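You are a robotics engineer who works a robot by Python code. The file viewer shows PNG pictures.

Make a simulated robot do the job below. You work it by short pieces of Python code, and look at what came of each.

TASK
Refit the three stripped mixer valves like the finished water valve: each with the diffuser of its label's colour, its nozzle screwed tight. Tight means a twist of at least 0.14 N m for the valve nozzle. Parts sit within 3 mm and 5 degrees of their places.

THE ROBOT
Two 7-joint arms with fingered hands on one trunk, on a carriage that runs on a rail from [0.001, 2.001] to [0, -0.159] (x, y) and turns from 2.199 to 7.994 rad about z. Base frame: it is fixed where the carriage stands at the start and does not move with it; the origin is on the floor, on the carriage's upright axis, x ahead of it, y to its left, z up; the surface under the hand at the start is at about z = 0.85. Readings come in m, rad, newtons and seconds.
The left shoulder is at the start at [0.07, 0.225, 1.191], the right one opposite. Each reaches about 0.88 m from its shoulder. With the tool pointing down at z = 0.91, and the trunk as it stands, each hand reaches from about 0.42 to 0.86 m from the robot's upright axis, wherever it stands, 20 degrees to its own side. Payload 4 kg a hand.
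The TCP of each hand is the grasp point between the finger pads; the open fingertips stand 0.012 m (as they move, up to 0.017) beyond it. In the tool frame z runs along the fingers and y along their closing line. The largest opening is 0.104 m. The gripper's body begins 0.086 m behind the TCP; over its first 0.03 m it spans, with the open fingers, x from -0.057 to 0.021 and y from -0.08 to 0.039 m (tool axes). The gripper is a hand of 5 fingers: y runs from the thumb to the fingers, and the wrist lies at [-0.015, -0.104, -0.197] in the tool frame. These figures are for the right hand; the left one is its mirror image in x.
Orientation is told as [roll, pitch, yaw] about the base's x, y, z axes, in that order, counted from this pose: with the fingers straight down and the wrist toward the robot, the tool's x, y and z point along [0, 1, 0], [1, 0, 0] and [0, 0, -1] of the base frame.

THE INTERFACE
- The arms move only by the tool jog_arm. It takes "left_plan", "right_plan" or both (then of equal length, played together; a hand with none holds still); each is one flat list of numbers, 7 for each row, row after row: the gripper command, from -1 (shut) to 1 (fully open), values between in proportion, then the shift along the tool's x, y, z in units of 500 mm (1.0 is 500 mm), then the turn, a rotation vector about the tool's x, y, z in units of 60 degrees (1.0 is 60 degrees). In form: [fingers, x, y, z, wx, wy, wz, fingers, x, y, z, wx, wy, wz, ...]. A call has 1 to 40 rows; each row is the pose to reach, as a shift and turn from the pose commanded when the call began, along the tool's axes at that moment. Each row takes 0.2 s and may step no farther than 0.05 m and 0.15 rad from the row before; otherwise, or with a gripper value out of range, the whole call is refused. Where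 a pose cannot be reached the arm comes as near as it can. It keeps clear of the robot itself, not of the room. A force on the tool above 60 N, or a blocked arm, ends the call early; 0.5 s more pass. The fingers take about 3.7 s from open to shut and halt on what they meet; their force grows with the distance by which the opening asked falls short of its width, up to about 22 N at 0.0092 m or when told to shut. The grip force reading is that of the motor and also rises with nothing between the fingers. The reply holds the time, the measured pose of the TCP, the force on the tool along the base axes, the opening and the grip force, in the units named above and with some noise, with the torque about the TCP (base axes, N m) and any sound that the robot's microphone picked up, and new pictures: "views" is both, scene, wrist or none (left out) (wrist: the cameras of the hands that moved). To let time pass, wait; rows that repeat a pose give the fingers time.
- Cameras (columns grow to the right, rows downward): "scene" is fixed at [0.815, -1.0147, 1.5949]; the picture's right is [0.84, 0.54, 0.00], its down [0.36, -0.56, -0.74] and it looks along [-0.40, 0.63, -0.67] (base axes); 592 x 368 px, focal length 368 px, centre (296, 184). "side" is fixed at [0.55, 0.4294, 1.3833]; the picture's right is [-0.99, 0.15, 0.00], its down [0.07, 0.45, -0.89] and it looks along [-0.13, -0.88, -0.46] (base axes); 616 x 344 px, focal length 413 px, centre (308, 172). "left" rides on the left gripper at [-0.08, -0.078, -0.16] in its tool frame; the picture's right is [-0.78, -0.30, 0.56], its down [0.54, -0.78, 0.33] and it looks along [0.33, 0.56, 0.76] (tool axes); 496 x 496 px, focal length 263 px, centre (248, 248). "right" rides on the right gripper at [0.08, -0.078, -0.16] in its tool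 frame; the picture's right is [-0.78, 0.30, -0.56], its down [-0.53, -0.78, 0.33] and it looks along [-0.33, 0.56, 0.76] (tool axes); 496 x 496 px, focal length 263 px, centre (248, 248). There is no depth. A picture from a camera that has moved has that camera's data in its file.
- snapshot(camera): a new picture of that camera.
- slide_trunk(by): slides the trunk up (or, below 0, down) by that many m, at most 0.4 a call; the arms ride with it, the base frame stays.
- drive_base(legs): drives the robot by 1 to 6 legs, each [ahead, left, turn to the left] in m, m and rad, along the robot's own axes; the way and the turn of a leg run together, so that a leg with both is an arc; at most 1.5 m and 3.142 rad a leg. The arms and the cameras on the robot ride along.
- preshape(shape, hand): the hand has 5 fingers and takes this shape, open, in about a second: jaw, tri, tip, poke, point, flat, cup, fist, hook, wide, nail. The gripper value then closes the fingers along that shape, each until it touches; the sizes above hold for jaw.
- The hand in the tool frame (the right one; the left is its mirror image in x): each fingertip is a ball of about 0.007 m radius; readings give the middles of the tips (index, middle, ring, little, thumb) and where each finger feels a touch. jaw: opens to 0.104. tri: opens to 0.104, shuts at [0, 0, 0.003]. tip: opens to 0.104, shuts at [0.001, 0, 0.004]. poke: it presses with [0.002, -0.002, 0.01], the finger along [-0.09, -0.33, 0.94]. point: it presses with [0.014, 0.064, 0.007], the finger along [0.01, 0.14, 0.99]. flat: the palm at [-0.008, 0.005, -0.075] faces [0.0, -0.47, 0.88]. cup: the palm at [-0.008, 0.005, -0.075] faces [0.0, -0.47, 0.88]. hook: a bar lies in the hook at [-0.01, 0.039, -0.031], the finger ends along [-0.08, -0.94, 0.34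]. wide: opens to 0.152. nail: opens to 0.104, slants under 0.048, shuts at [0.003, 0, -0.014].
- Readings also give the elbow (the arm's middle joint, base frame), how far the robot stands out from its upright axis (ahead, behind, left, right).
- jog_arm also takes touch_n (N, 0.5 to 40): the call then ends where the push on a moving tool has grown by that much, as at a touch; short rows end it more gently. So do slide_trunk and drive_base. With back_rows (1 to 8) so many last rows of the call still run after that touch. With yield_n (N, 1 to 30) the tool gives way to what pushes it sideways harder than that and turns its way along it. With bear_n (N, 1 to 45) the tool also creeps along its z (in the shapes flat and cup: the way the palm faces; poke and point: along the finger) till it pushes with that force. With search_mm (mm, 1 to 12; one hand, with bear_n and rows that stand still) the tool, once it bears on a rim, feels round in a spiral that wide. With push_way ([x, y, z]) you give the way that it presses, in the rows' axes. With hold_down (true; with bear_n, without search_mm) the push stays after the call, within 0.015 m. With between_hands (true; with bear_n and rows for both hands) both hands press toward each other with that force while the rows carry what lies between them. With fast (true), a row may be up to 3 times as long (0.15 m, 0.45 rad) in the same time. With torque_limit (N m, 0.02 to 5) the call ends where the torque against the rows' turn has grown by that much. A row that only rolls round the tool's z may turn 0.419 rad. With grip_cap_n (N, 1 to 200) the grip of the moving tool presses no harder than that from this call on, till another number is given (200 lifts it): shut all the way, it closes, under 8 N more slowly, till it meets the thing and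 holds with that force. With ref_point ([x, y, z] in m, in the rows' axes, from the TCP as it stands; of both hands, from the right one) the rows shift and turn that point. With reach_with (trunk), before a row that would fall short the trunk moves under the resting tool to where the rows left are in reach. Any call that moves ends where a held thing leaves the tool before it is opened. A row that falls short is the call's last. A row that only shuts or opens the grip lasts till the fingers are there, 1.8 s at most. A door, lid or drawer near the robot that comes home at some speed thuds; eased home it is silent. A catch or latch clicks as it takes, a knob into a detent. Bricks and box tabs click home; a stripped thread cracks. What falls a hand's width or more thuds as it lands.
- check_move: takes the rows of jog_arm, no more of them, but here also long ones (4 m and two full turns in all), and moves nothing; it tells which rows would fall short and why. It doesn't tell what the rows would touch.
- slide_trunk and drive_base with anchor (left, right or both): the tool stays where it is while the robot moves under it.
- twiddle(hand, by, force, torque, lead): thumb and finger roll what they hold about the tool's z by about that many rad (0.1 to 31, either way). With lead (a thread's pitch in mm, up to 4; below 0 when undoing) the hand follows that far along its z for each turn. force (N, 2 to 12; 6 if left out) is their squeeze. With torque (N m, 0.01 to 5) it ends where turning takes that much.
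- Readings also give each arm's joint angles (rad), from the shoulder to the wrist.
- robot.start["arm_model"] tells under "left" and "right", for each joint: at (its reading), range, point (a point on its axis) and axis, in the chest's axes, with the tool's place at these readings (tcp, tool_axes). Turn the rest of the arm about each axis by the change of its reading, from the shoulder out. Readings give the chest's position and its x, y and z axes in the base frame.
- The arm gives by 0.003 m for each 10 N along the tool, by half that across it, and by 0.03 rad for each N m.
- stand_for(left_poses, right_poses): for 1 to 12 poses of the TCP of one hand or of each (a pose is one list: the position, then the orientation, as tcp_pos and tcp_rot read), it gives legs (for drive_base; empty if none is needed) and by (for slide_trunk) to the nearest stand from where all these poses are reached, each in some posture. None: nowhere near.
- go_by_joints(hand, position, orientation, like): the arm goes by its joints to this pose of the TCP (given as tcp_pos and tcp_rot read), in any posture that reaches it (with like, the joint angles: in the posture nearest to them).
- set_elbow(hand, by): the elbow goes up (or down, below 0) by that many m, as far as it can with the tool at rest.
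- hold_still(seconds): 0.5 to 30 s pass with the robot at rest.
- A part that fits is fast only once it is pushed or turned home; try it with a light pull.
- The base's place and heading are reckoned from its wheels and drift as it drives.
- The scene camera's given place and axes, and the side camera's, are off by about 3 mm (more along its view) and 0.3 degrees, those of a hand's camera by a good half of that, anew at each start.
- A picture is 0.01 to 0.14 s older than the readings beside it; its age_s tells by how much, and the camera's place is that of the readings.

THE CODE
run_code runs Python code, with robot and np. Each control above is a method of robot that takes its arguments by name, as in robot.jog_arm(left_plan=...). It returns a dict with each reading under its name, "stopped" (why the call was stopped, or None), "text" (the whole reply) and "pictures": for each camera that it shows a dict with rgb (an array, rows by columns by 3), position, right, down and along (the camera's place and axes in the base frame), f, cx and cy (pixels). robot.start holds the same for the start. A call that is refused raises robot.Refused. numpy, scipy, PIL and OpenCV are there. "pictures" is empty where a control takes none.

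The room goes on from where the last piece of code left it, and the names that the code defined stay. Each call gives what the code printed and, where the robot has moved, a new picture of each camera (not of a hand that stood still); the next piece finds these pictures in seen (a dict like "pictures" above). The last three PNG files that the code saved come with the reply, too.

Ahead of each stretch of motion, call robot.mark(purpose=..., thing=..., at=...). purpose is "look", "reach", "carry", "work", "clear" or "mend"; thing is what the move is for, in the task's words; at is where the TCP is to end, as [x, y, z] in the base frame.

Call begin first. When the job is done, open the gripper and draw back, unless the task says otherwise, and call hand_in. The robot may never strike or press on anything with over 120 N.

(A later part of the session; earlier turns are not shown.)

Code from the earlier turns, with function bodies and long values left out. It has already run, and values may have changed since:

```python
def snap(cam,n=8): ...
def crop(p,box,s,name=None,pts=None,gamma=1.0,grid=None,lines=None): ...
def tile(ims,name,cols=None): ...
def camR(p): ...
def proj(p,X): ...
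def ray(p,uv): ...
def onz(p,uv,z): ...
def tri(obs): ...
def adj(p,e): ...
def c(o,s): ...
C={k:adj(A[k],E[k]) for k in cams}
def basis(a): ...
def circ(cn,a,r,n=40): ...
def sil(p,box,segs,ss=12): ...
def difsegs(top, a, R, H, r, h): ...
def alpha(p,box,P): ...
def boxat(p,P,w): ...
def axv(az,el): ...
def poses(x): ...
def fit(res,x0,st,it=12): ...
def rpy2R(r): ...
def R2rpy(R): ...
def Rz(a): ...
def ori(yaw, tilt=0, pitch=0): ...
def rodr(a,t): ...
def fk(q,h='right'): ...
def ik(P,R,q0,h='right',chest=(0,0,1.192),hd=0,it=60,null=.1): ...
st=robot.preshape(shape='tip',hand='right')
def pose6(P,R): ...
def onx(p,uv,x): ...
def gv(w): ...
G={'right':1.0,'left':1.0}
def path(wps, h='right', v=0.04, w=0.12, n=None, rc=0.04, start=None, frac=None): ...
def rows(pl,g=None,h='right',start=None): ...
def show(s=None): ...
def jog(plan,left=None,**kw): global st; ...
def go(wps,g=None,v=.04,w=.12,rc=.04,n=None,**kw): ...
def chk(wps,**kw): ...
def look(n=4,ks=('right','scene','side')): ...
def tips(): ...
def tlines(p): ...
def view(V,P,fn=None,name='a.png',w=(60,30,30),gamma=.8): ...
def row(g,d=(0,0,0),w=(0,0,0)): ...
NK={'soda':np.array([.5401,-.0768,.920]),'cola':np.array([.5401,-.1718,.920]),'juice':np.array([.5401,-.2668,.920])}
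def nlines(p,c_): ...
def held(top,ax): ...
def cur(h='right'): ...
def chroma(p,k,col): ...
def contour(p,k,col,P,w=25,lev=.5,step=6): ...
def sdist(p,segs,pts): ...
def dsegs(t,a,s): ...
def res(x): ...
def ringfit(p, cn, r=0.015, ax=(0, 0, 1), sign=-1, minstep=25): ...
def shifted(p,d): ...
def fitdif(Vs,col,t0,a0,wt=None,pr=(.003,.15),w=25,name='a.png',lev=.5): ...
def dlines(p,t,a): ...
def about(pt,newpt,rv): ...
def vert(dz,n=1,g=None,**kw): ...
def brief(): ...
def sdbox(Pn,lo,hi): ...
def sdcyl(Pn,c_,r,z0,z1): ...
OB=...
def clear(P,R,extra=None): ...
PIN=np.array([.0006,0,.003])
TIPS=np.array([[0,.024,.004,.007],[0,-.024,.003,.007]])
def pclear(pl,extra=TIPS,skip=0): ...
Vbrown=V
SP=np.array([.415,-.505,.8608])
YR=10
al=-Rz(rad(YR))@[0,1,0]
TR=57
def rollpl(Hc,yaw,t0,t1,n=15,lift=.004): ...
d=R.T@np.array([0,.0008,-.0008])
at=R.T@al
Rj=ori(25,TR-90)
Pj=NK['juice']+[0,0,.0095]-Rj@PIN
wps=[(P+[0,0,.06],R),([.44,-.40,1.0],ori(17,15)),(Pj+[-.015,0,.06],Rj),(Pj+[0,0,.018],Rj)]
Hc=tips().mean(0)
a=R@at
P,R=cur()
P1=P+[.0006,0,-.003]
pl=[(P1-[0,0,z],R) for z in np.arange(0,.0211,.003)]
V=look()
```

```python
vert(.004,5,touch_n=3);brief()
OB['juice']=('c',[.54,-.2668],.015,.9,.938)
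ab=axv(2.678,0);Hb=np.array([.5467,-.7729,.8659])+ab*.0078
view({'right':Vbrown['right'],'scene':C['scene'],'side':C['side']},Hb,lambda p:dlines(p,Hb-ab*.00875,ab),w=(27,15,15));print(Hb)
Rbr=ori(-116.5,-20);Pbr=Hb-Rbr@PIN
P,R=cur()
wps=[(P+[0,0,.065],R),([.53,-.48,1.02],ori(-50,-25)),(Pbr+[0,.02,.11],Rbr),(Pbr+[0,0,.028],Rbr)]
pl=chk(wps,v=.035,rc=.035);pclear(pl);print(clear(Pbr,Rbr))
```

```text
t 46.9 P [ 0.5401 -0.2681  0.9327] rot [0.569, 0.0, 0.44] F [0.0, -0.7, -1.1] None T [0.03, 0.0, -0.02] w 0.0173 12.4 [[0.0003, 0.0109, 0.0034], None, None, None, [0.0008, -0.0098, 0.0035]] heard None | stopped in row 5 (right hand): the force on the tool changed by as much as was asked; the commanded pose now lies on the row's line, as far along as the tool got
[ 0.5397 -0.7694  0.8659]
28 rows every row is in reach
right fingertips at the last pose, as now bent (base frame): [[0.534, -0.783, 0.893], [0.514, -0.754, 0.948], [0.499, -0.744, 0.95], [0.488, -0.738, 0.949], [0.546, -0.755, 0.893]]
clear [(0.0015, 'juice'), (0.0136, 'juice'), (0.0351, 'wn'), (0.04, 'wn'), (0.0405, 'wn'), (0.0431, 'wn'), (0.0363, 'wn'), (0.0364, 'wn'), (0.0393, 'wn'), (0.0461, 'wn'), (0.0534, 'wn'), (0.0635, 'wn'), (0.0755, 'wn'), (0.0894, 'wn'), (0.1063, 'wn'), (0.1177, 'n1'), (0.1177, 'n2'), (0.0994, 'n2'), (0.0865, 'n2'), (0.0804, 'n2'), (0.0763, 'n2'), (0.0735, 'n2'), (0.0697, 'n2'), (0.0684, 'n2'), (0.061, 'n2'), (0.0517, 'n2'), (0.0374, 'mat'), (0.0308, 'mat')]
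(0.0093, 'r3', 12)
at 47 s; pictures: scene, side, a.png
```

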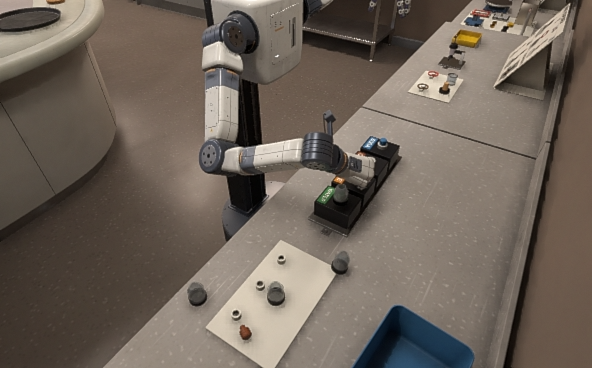

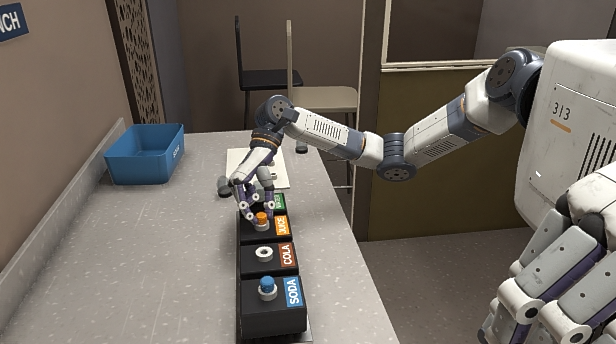

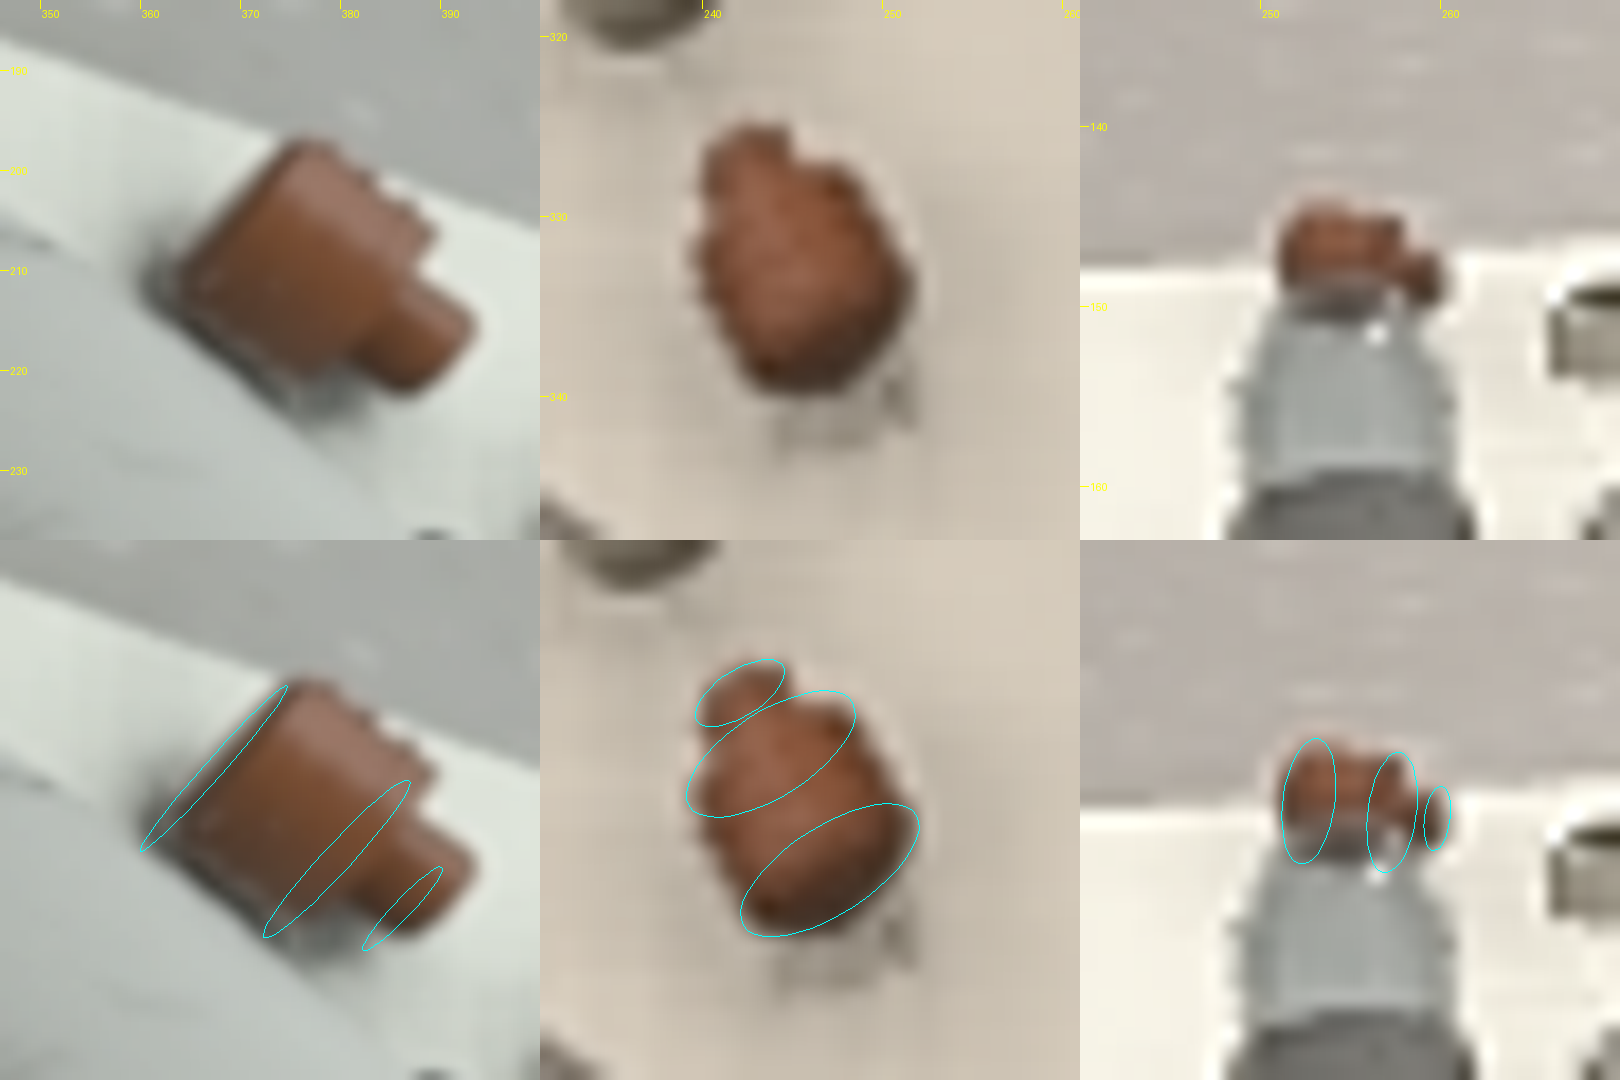

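```python
Rbr=ori(-116.5,-18);Pbr=Hb-Rbr@PIN
P,R=cur()
wps=[(P+[0,0,.065],R),([.535,-.48,1.02],ori(-40,-25)),(Pbr+[0,.02,.11],Rbr),(Pbr+[0,0,.026],Rbr)]
pl=chk(wps+[(Pbr,Rbr)],v=.035,rc=.035)
robot.mark(purpose='clear',thing='orange diffuser',at=[float(x) for x in P+[0,0,.065]])
jog(row(gv(.036)));brief()
assert st['right_gripper_width']>.027
robot.mark(purpose='reach',thing='brown diffuser',at=[float(x) for x in Pbr])
go(wps,v=.035,rc=.035);show()
V=look();view(V,Hb+[0,0,.012],lambda p:dlines(p,Hb-ab*.00875,ab),w=(45,22,22));print(tips().mean(0))
```

```text
29 rows every row is in reach
right fingertips at the last pose, as now bent (base frame): [[0.534, -0.783, 0.865], [0.515, -0.755, 0.922], [0.501, -0.745, 0.923], [0.49, -0.739, 0.923], [0.546, -0.755, 0.865]]
t 48.3 P [ 0.5403 -0.2678  0.9332] rot [0.569, 0.0, 0.44] F [0.9, -0.4, 0.1] [-0.3, -0.15, -0.31] T [0.0, 0.02, -0.01] w 0.0371 0.0 None heard None | None
t: 54.3
right_tcp_pos: [0.5363, -0.7691, 0.8933]
right_tcp_rot: [0.314, 0.006, -2.032]
right_ft_force: [0.1, 0.1, -1.0]
right_wrist_torque: [-0.04, 0.01, 0.0]
right_gripper_width: 0.0371
right_finger_force: 0.0
right_fingertips: [[0.0002, 0.0255, 0.0039], [-0.0091, -0.0037, -0.0474], [-0.0252, -0.007, -0.0554], [-0.0361, -0.0083, -0.0621], [0.0006, -0.0263, 0.0035]]
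right_joint angles: [0.777, 0.852, -0.087, 0.815, 0.012, -1.421, 1.635]
right_elbow: [0.2425, -0.4787, 1.0441]
right joints allow a turn about the tool's z of: [0.349, -1.396]
chest position: [-0.0001, -0.0, 1.1913]
[ 0.5381 -0.7694  0.8902]
at 54 s; pictures: scene, right, side, a.png
```

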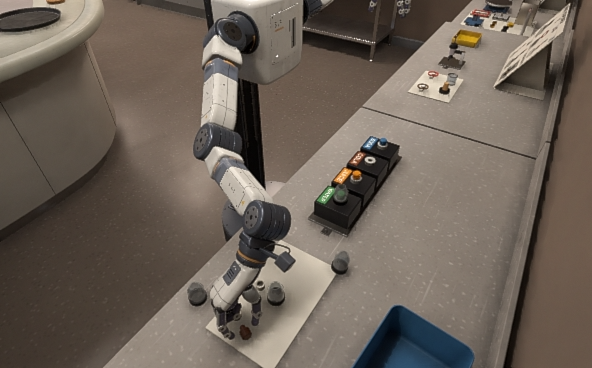

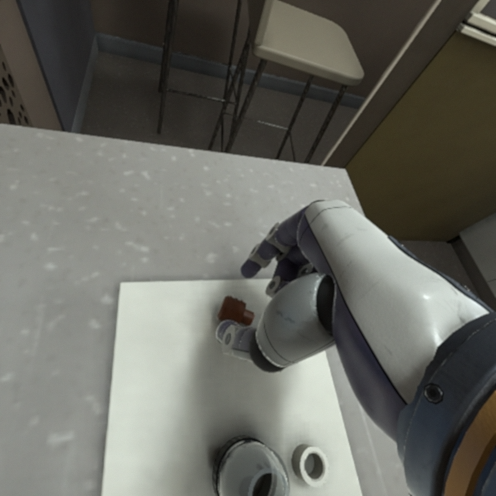

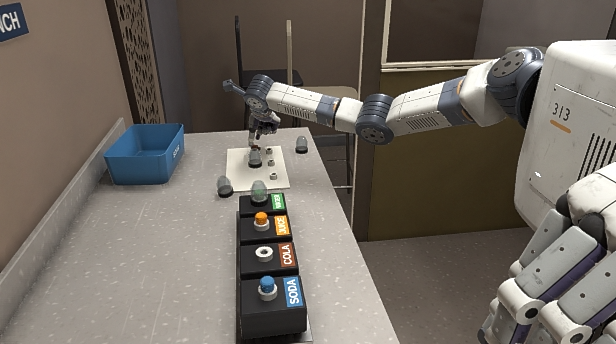

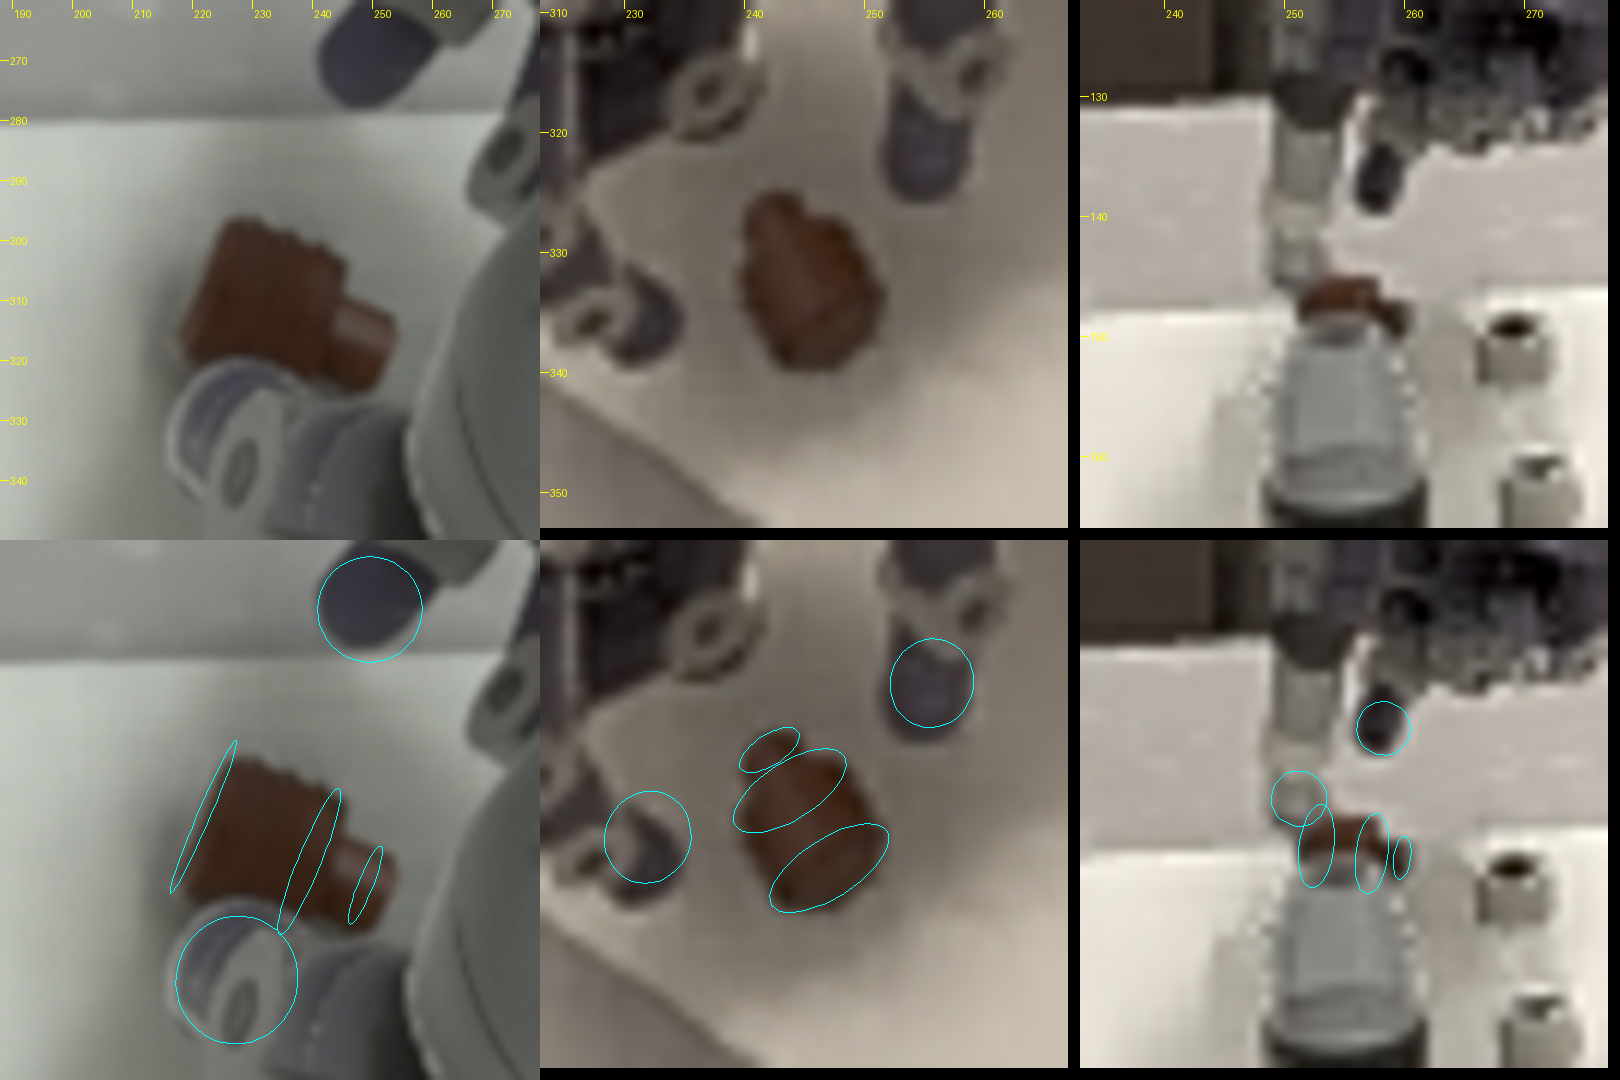

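```python
Hb2=Hb+ab*.0012+[0,.0008,0];Pbr=Hb2-Rbr@PIN
go([(Pbr,Rbr)],g=gv(.031),v=.015);brief()
V=look();view(V,Hb,lambda p:dlines(p,Hb-ab*.00875,ab),w=(45,22,22));print(tips(),tips().mean(0),Hb2)
```

```text
t 55.5 P [ 0.5383 -0.7671  0.8693] rot [0.317, -0.005, -2.029] F [-1.0, 0.1, -0.7] None T [-0.01, 0.02, 0.0] w 0.0283 0.0 None heard None | None
[[ 0.5299 -0.7881  0.8654]
 [ 0.5492 -0.7473  0.8667]] [ 0.5396 -0.7677  0.8661] [ 0.5386 -0.7681  0.8659]
at 55 s; pictures: scene, right, side, a.png
```

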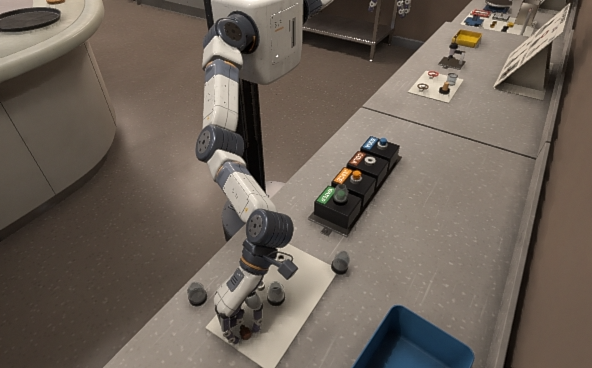

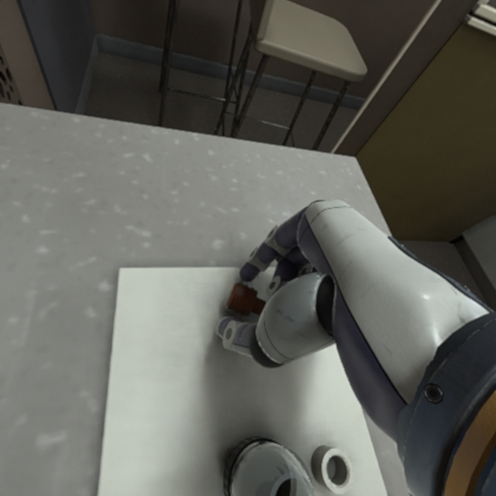

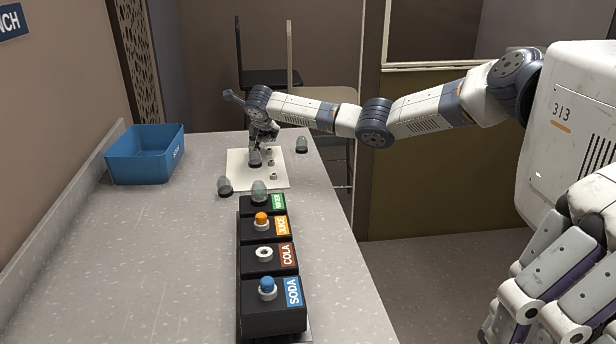

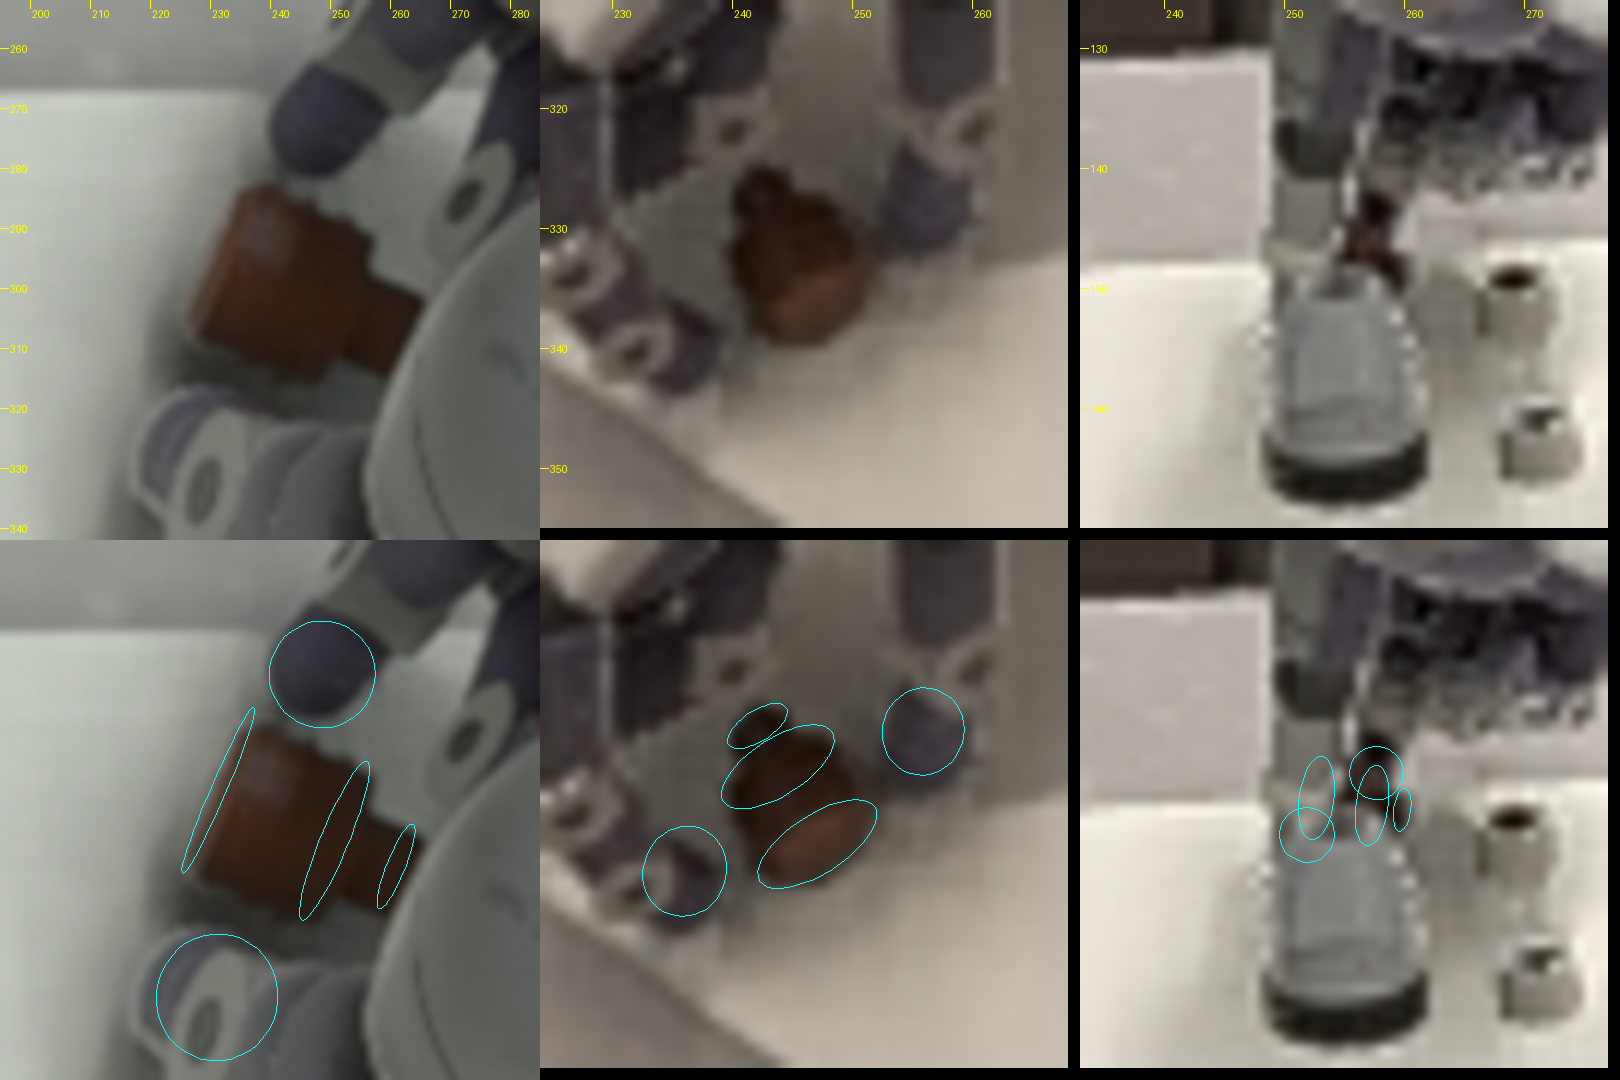

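```python
P,R=cur();d=R.T@(ab*.0007)+[0,-.0004,0]
jog(row(-1,d)+row(-1,d)+row(-1,d),grip_cap_n=10);brief()
V=look();view(V,Hb,lambda p:dlines(p,Hb-ab*.00875,ab),w=(45,22,22));print(tips().mean(0))
Rl=ori(YR,-18);Pl=SP-Rl@PIN
P,R=cur()
wps=[(P+[0,0,.065],R),([.47,-.66,.95],None),(Pl+[.005,-.01,.06],Rl),(Pl+[0,0,.005],Rl)]
pl=chk(wps,v=.035,rc=.03);pclear(pl,np.r_[TIPS,[[0,0,.003,.018]]])
```

```text
t 57.2 P [ 0.538  -0.7671  0.8693] rot [0.317, -0.005, -2.029] F [-0.1, -0.5, 0.3] [-0.2, 0.07, -0.15] T [0.03, 0.0, -0.01] w 0.0158 9.7 [[0.0001, 0.0095, 0.0041], None, None, None, [-0.0005, -0.0101, 0.0028]] heard None | None
[ 0.539  -0.767   0.8661]
25 rows every row is in reach
right fingertips at the last pose, as now bent (base frame): [[0.43, -0.502, 0.865], [0.418, -0.53, 0.918], [0.417, -0.549, 0.921], [0.419, -0.561, 0.922], [0.401, -0.507, 0.866]]
clear [(0.0002, 'mat'), (0.0206, 'mat'), (0.0442, 'r3'), (0.0513, 'r3'), (0.0423, 'n2'), (0.0369, 'n2'), (0.0359, 'n2'), (0.0359, 'n2'), (0.036, 'n2'), (0.039, 'n2'), (0.0444, 'n2'), (0.0502, 'n2'), (0.0512, 'n2'), (0.0542, 'n2'), (0.0606, 'n2'), (0.0608, 'r1'), (0.0585, 'r1'), (0.0579, 'r1'), (0.0579, 'r1'), (0.0575, 'mat'), (0.0554, 'table'), (0.0468, 'table'), (0.0242, 'table'), (0.0043, 'table'), (-0.0024, 'table')]
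at 57 s; pictures: scene, right, side, a.png
```

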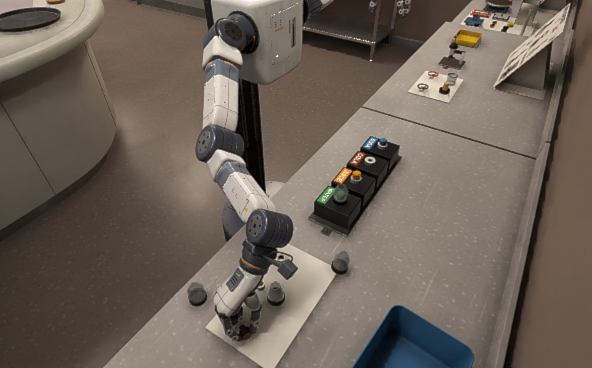

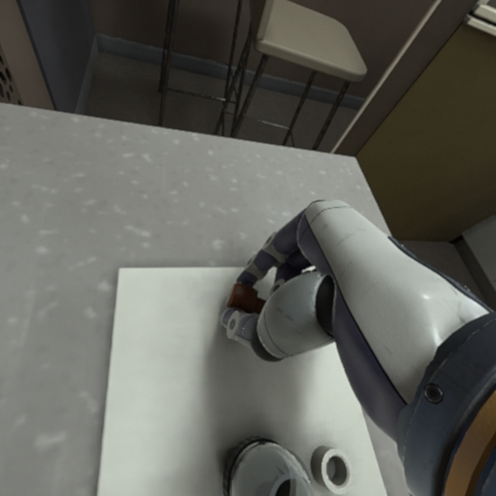

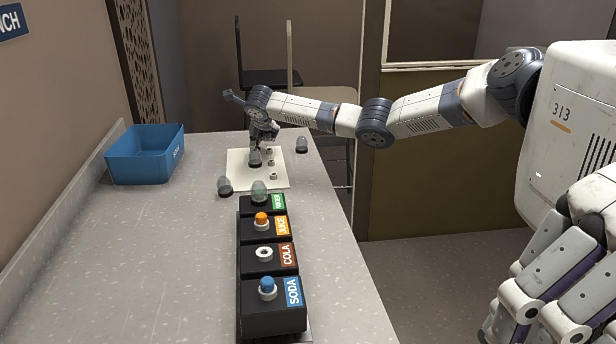

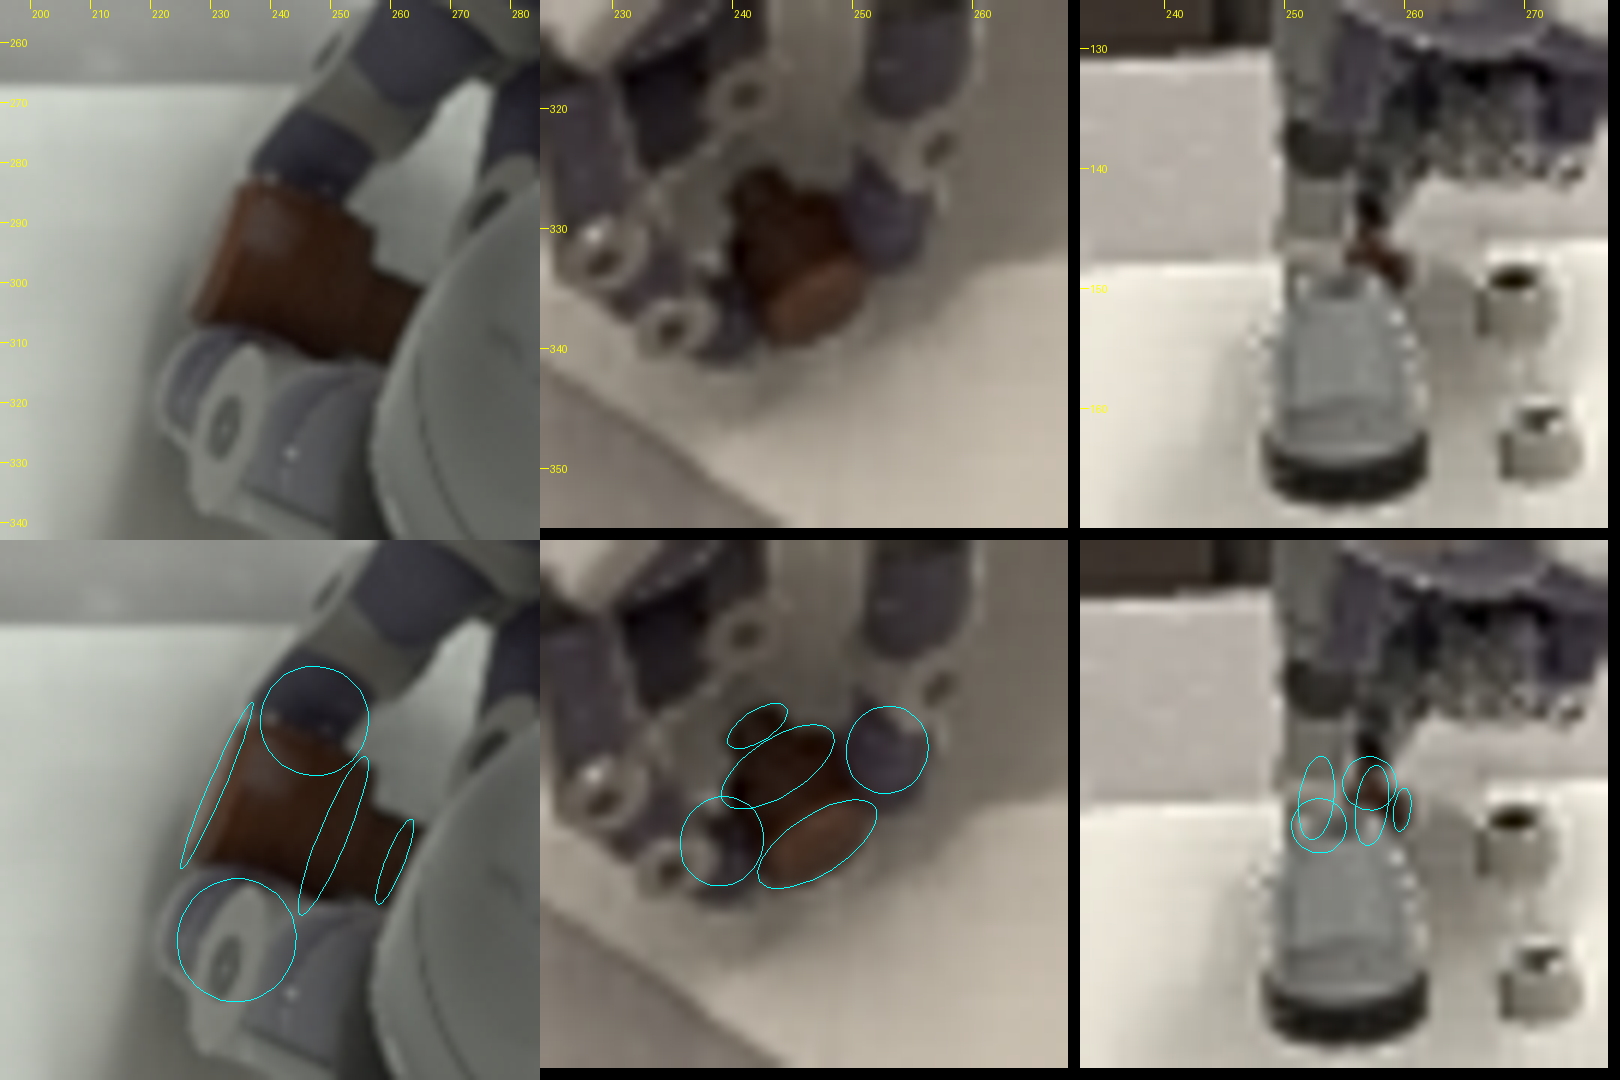

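```python
robot.mark(purpose='carry',thing='brown diffuser',at=[float(x) for x in Pl])
go(wps,v=.035,rc=.03);brief()
vert(-.010,5,touch_n=2);show()
V=look();view(V,SP,lambda p:dlines(p,tips().mean(0)-al*.00875,al),w=(45,22,22));print(tips(),tips().mean(0))
```

```text
t 62.7 P [ 0.4164 -0.5071  0.8674] rot [0.318, 0.008, 0.173] F [-0.3, 0.2, -0.1] None T [0.01, -0.01, -0.01] w 0.0156 10.2 [[0.001, 0.0098, 0.004], None, None, None, [0.0014, -0.0113, 0.0033]] heard None | None
t: 64.2
right_tcp_pos: [0.4164, -0.5048, 0.863]
right_tcp_rot: [0.318, 0.008, 0.173]
right_ft_force: [-0.6, -0.4, -0.3]
right_wrist_torque: [0.02, -0.01, 0.03]
right_gripper_width: 0.0149
right_finger_force: 9.8
right_fingertips: [[-0.0005, 0.0149, 0.0037], [-0.0081, -0.0018, -0.0595], [-0.025, -0.0034, -0.0654], [-0.0369, -0.0042, -0.0701], [-0.0001, -0.0154, 0.0027]]
right_touch: [[-0.0005, 0.0098, 0.0036], -, -, -, [0.0003, -0.0109, 0.0036]]
right_joint angles: [-0.265, 0.873, 0.569, 1.656, 1.431, -1.333, -0.358]
right_elbow: [0.0327, -0.4923, 0.9845]
right joints allow a turn about the tool's z of: [3.142, -2.618]
chest position: [-0.0004, -0.0016, 1.1901]
stopped in row 5 (right hand): the force on the tool changed by as much as was asked; the commanded pose now lies on the row's line, as far along as the tool got
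[[ 0.4307 -0.5027  0.8582]
 [ 0.4009 -0.5079  0.8595]] [ 0.4158 -0.5053  0.8589]
at 64 s; pictures: scene, right, side, a.png
```

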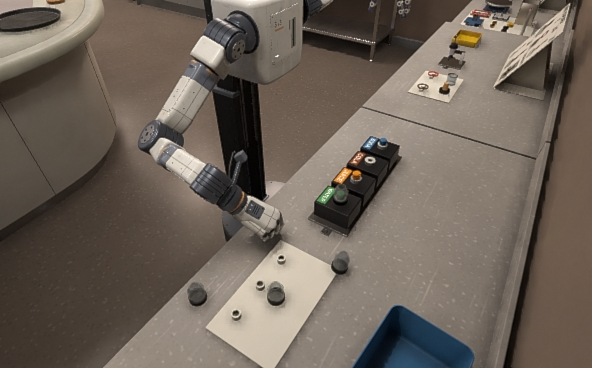

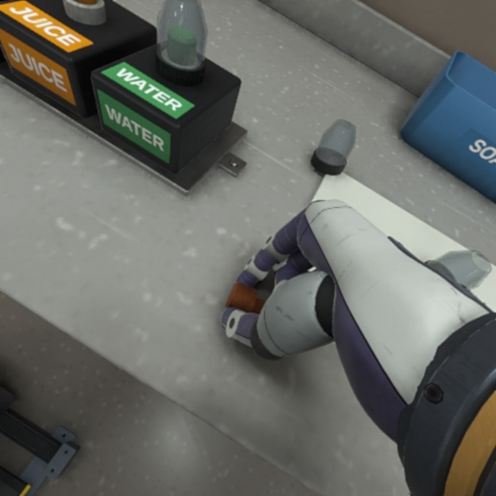

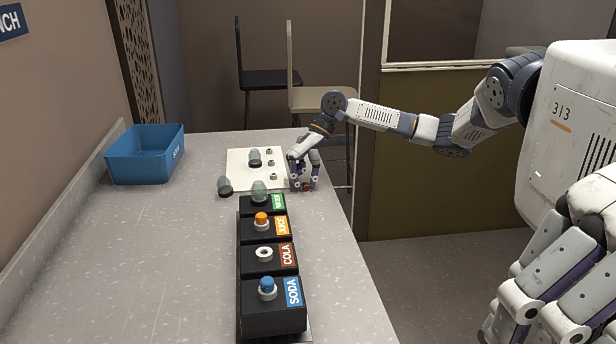

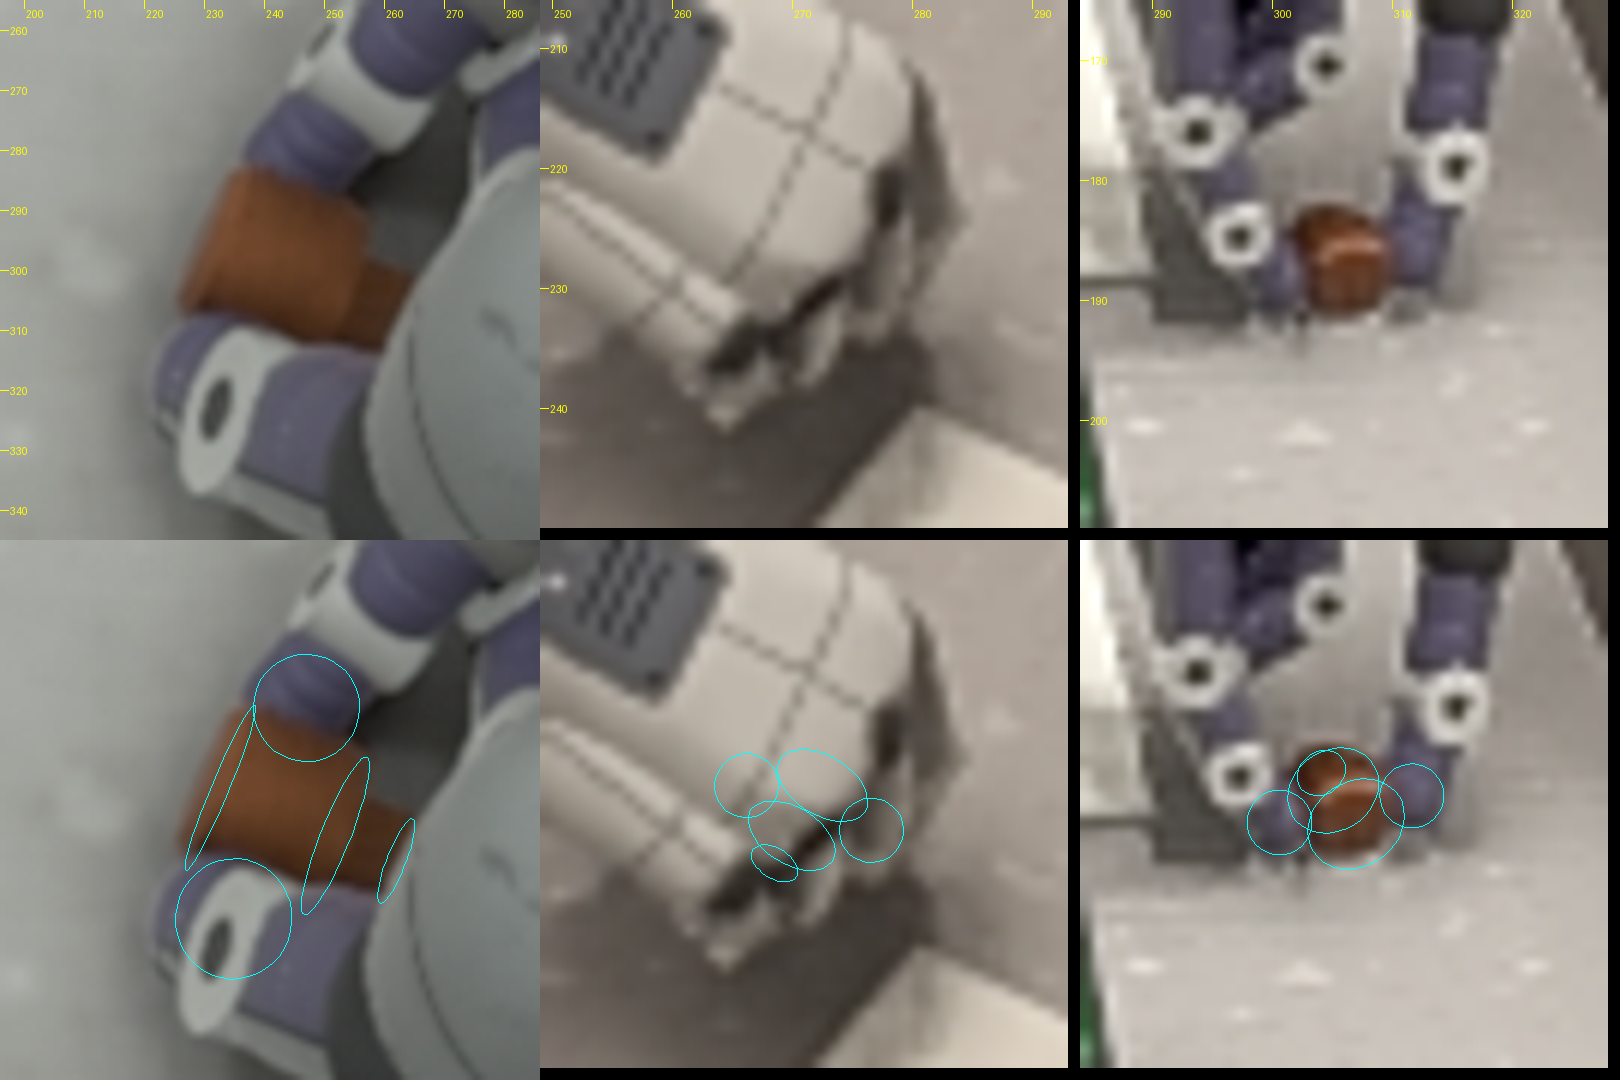

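```python
P,R=cur();Hc=P+R@PIN+[0,0,-.0008]
pl=rollpl(Hc,YR,-18,TR)
r=robot.check_move(right_plan=rows(pl));print(r['text'])
assert 'every row is in reach' in r['text']
robot.mark(purpose='reach',thing='brown diffuser',at=[float(x) for x in pl[-1][0]])
jog(row(gv(.029))+rows(pl,gv(.029)));show()
V=look();view(V,Hc,lambda p:dlines(p,Hc-al*.00875,al),w=(45,22,22));print(tips(),tips().mean(0))
```

```text
every row is in reach
right fingertips at the last pose, as now bent (base frame): [[0.431, -0.503, 0.86], [0.406, -0.458, 0.901], [0.405, -0.461, 0.919], [0.404, -0.465, 0.931], [0.401, -0.507, 0.86]]
t: 68.5
right_tcp_pos: [0.4158, -0.5013, 0.8614]
right_tcp_rot: [-0.994, -0.008, 0.174]
right_ft_force: [0.1, 0.3, -0.4]
right_wrist_torque: [0.0, 0.0, -0.04]
right_gripper_width: 0.0306
right_finger_force: 0.1
right_fingertips: [[0.0006, 0.0214, 0.0042], [-0.0085, -0.0043, -0.0476], [-0.025, -0.0072, -0.0562], [-0.0358, -0.008, -0.0626], [0.0005, -0.0233, 0.0025]]
right_joint angles: [-0.436, 0.658, 0.173, 2.211, -0.269, -1.091, -0.101]
right_elbow: [-0.0267, -0.4361, 0.9427]
right joints allow a turn about the tool's z of: [2.094, -3.665]
chest position: [-0.0003, -0.0017, 1.1901]
[[ 0.4376 -0.5017  0.8581]
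 [ 0.3933 -0.5081  0.8587]] [ 0.4155 -0.5049  0.8584]
at 68 s; pictures: scene, right, side, a.png
```

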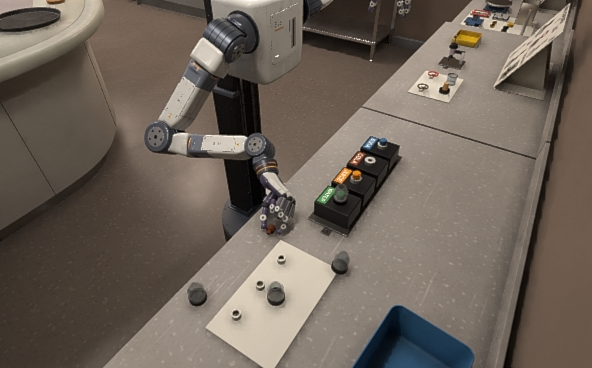

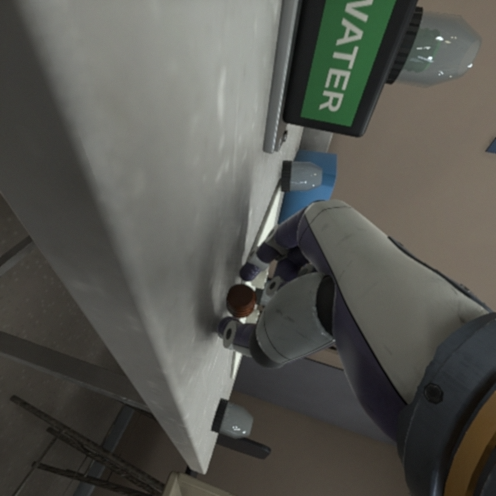

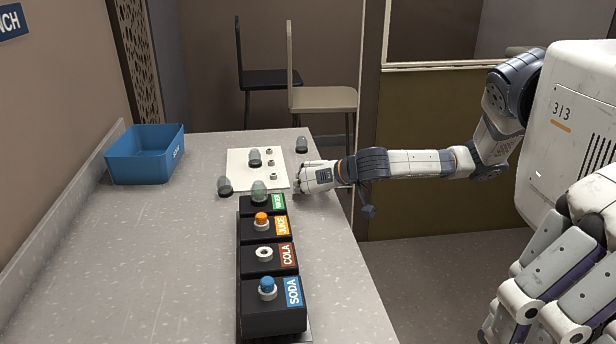

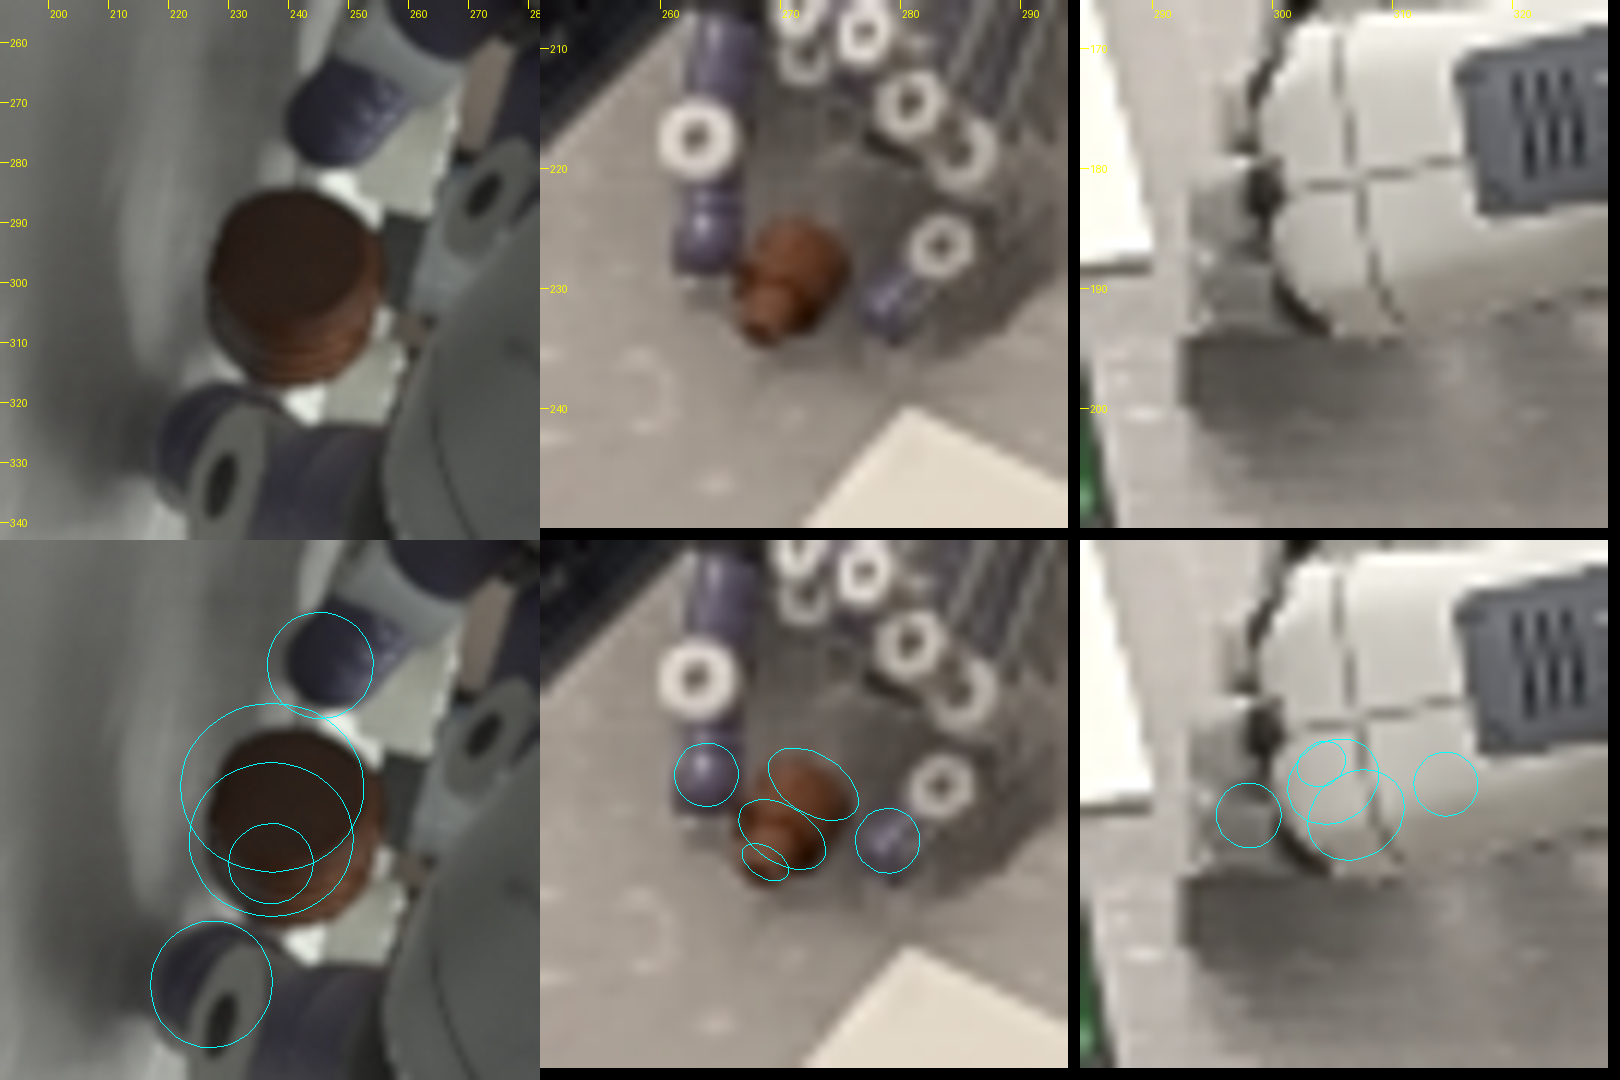

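```python
P,R=cur();d=R.T@np.array([0,.0002,.0002])+[0,-.0013,0]
jog(row(G['right'],d)+row(-1,d)+row(-1,d),grip_cap_n=12);brief()
V=look();Hc=tips().mean(0);view(V,Hc,lambda p:dlines(p,Hc-al*.008,al),w=(35,15,22));print(tips(),tips().mean(0))
P,R=cur();at=R.T@al
Rj=ori(25,TR-90);Pj=NK['cola']+[0,0,.0095]-Rj@PIN;print(at,Rj@at)
wps=[(P+[0,0,.06],R),([.44,-.38,.995],ori(17,20)),(Pj+[-.02,-.01,.06],Rj),(Pj+[0,0,.017],Rj)]
pl=chk(wps,v=.035,rc=.03);pclear(pl,np.r_[TIPS,[[0,0,.003,.012]]]);print(clear(Pj,Rj))
```

```text
t 70.3 P [ 0.4145 -0.5018  0.8611] rot [-0.991, -0.009, 0.173] F [-0.8, -0.4, -0.2] [0.11, -0.29, 0.16] T [-0.03, -0.01, 0.02] w 0.0162 12.1 [[0.0014, 0.0106, 0.0035], None, None, None, [-0.0004, -0.0103, 0.0023]] heard None | None
[[ 0.4283 -0.5019  0.8575]
 [ 0.4007 -0.5074  0.8601]] [ 0.4145 -0.5046  0.8588]
[-0.5478  0.0015  0.8366] [ 0.003  -0.0028 -1.    ]
19 rows every row is in reach
right fingertips at the last pose, as now bent (base frame): [[0.553, -0.165, 0.944], [0.555, -0.208, 0.989], [0.559, -0.225, 0.987], [0.564, -0.237, 0.985], [0.528, -0.178, 0.945]]
clear [(0.0044, 'table'), (0.0252, 'table'), (0.0528, 'table'), (0.056, 'valves'), (0.0566, 'valves'), (0.0566, 'valves'), (0.0609, 'valves'), (0.0583, 'wn'), (0.0542, 'wn'), (0.0506, 'wn'), (0.0559, 'wn'), (0.0522, 'juice'), (0.0468, 'juice'), (0.0498, 'juice'), (0.0567, 'juice'), (0.0523, 'juice'), (0.0381, 'cola'), (0.0203, 'cola'), (0.0142, 'cola')]
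(0.0162, 'cola', 0)
at 70 s; pictures: scene, right, side, a.png
```

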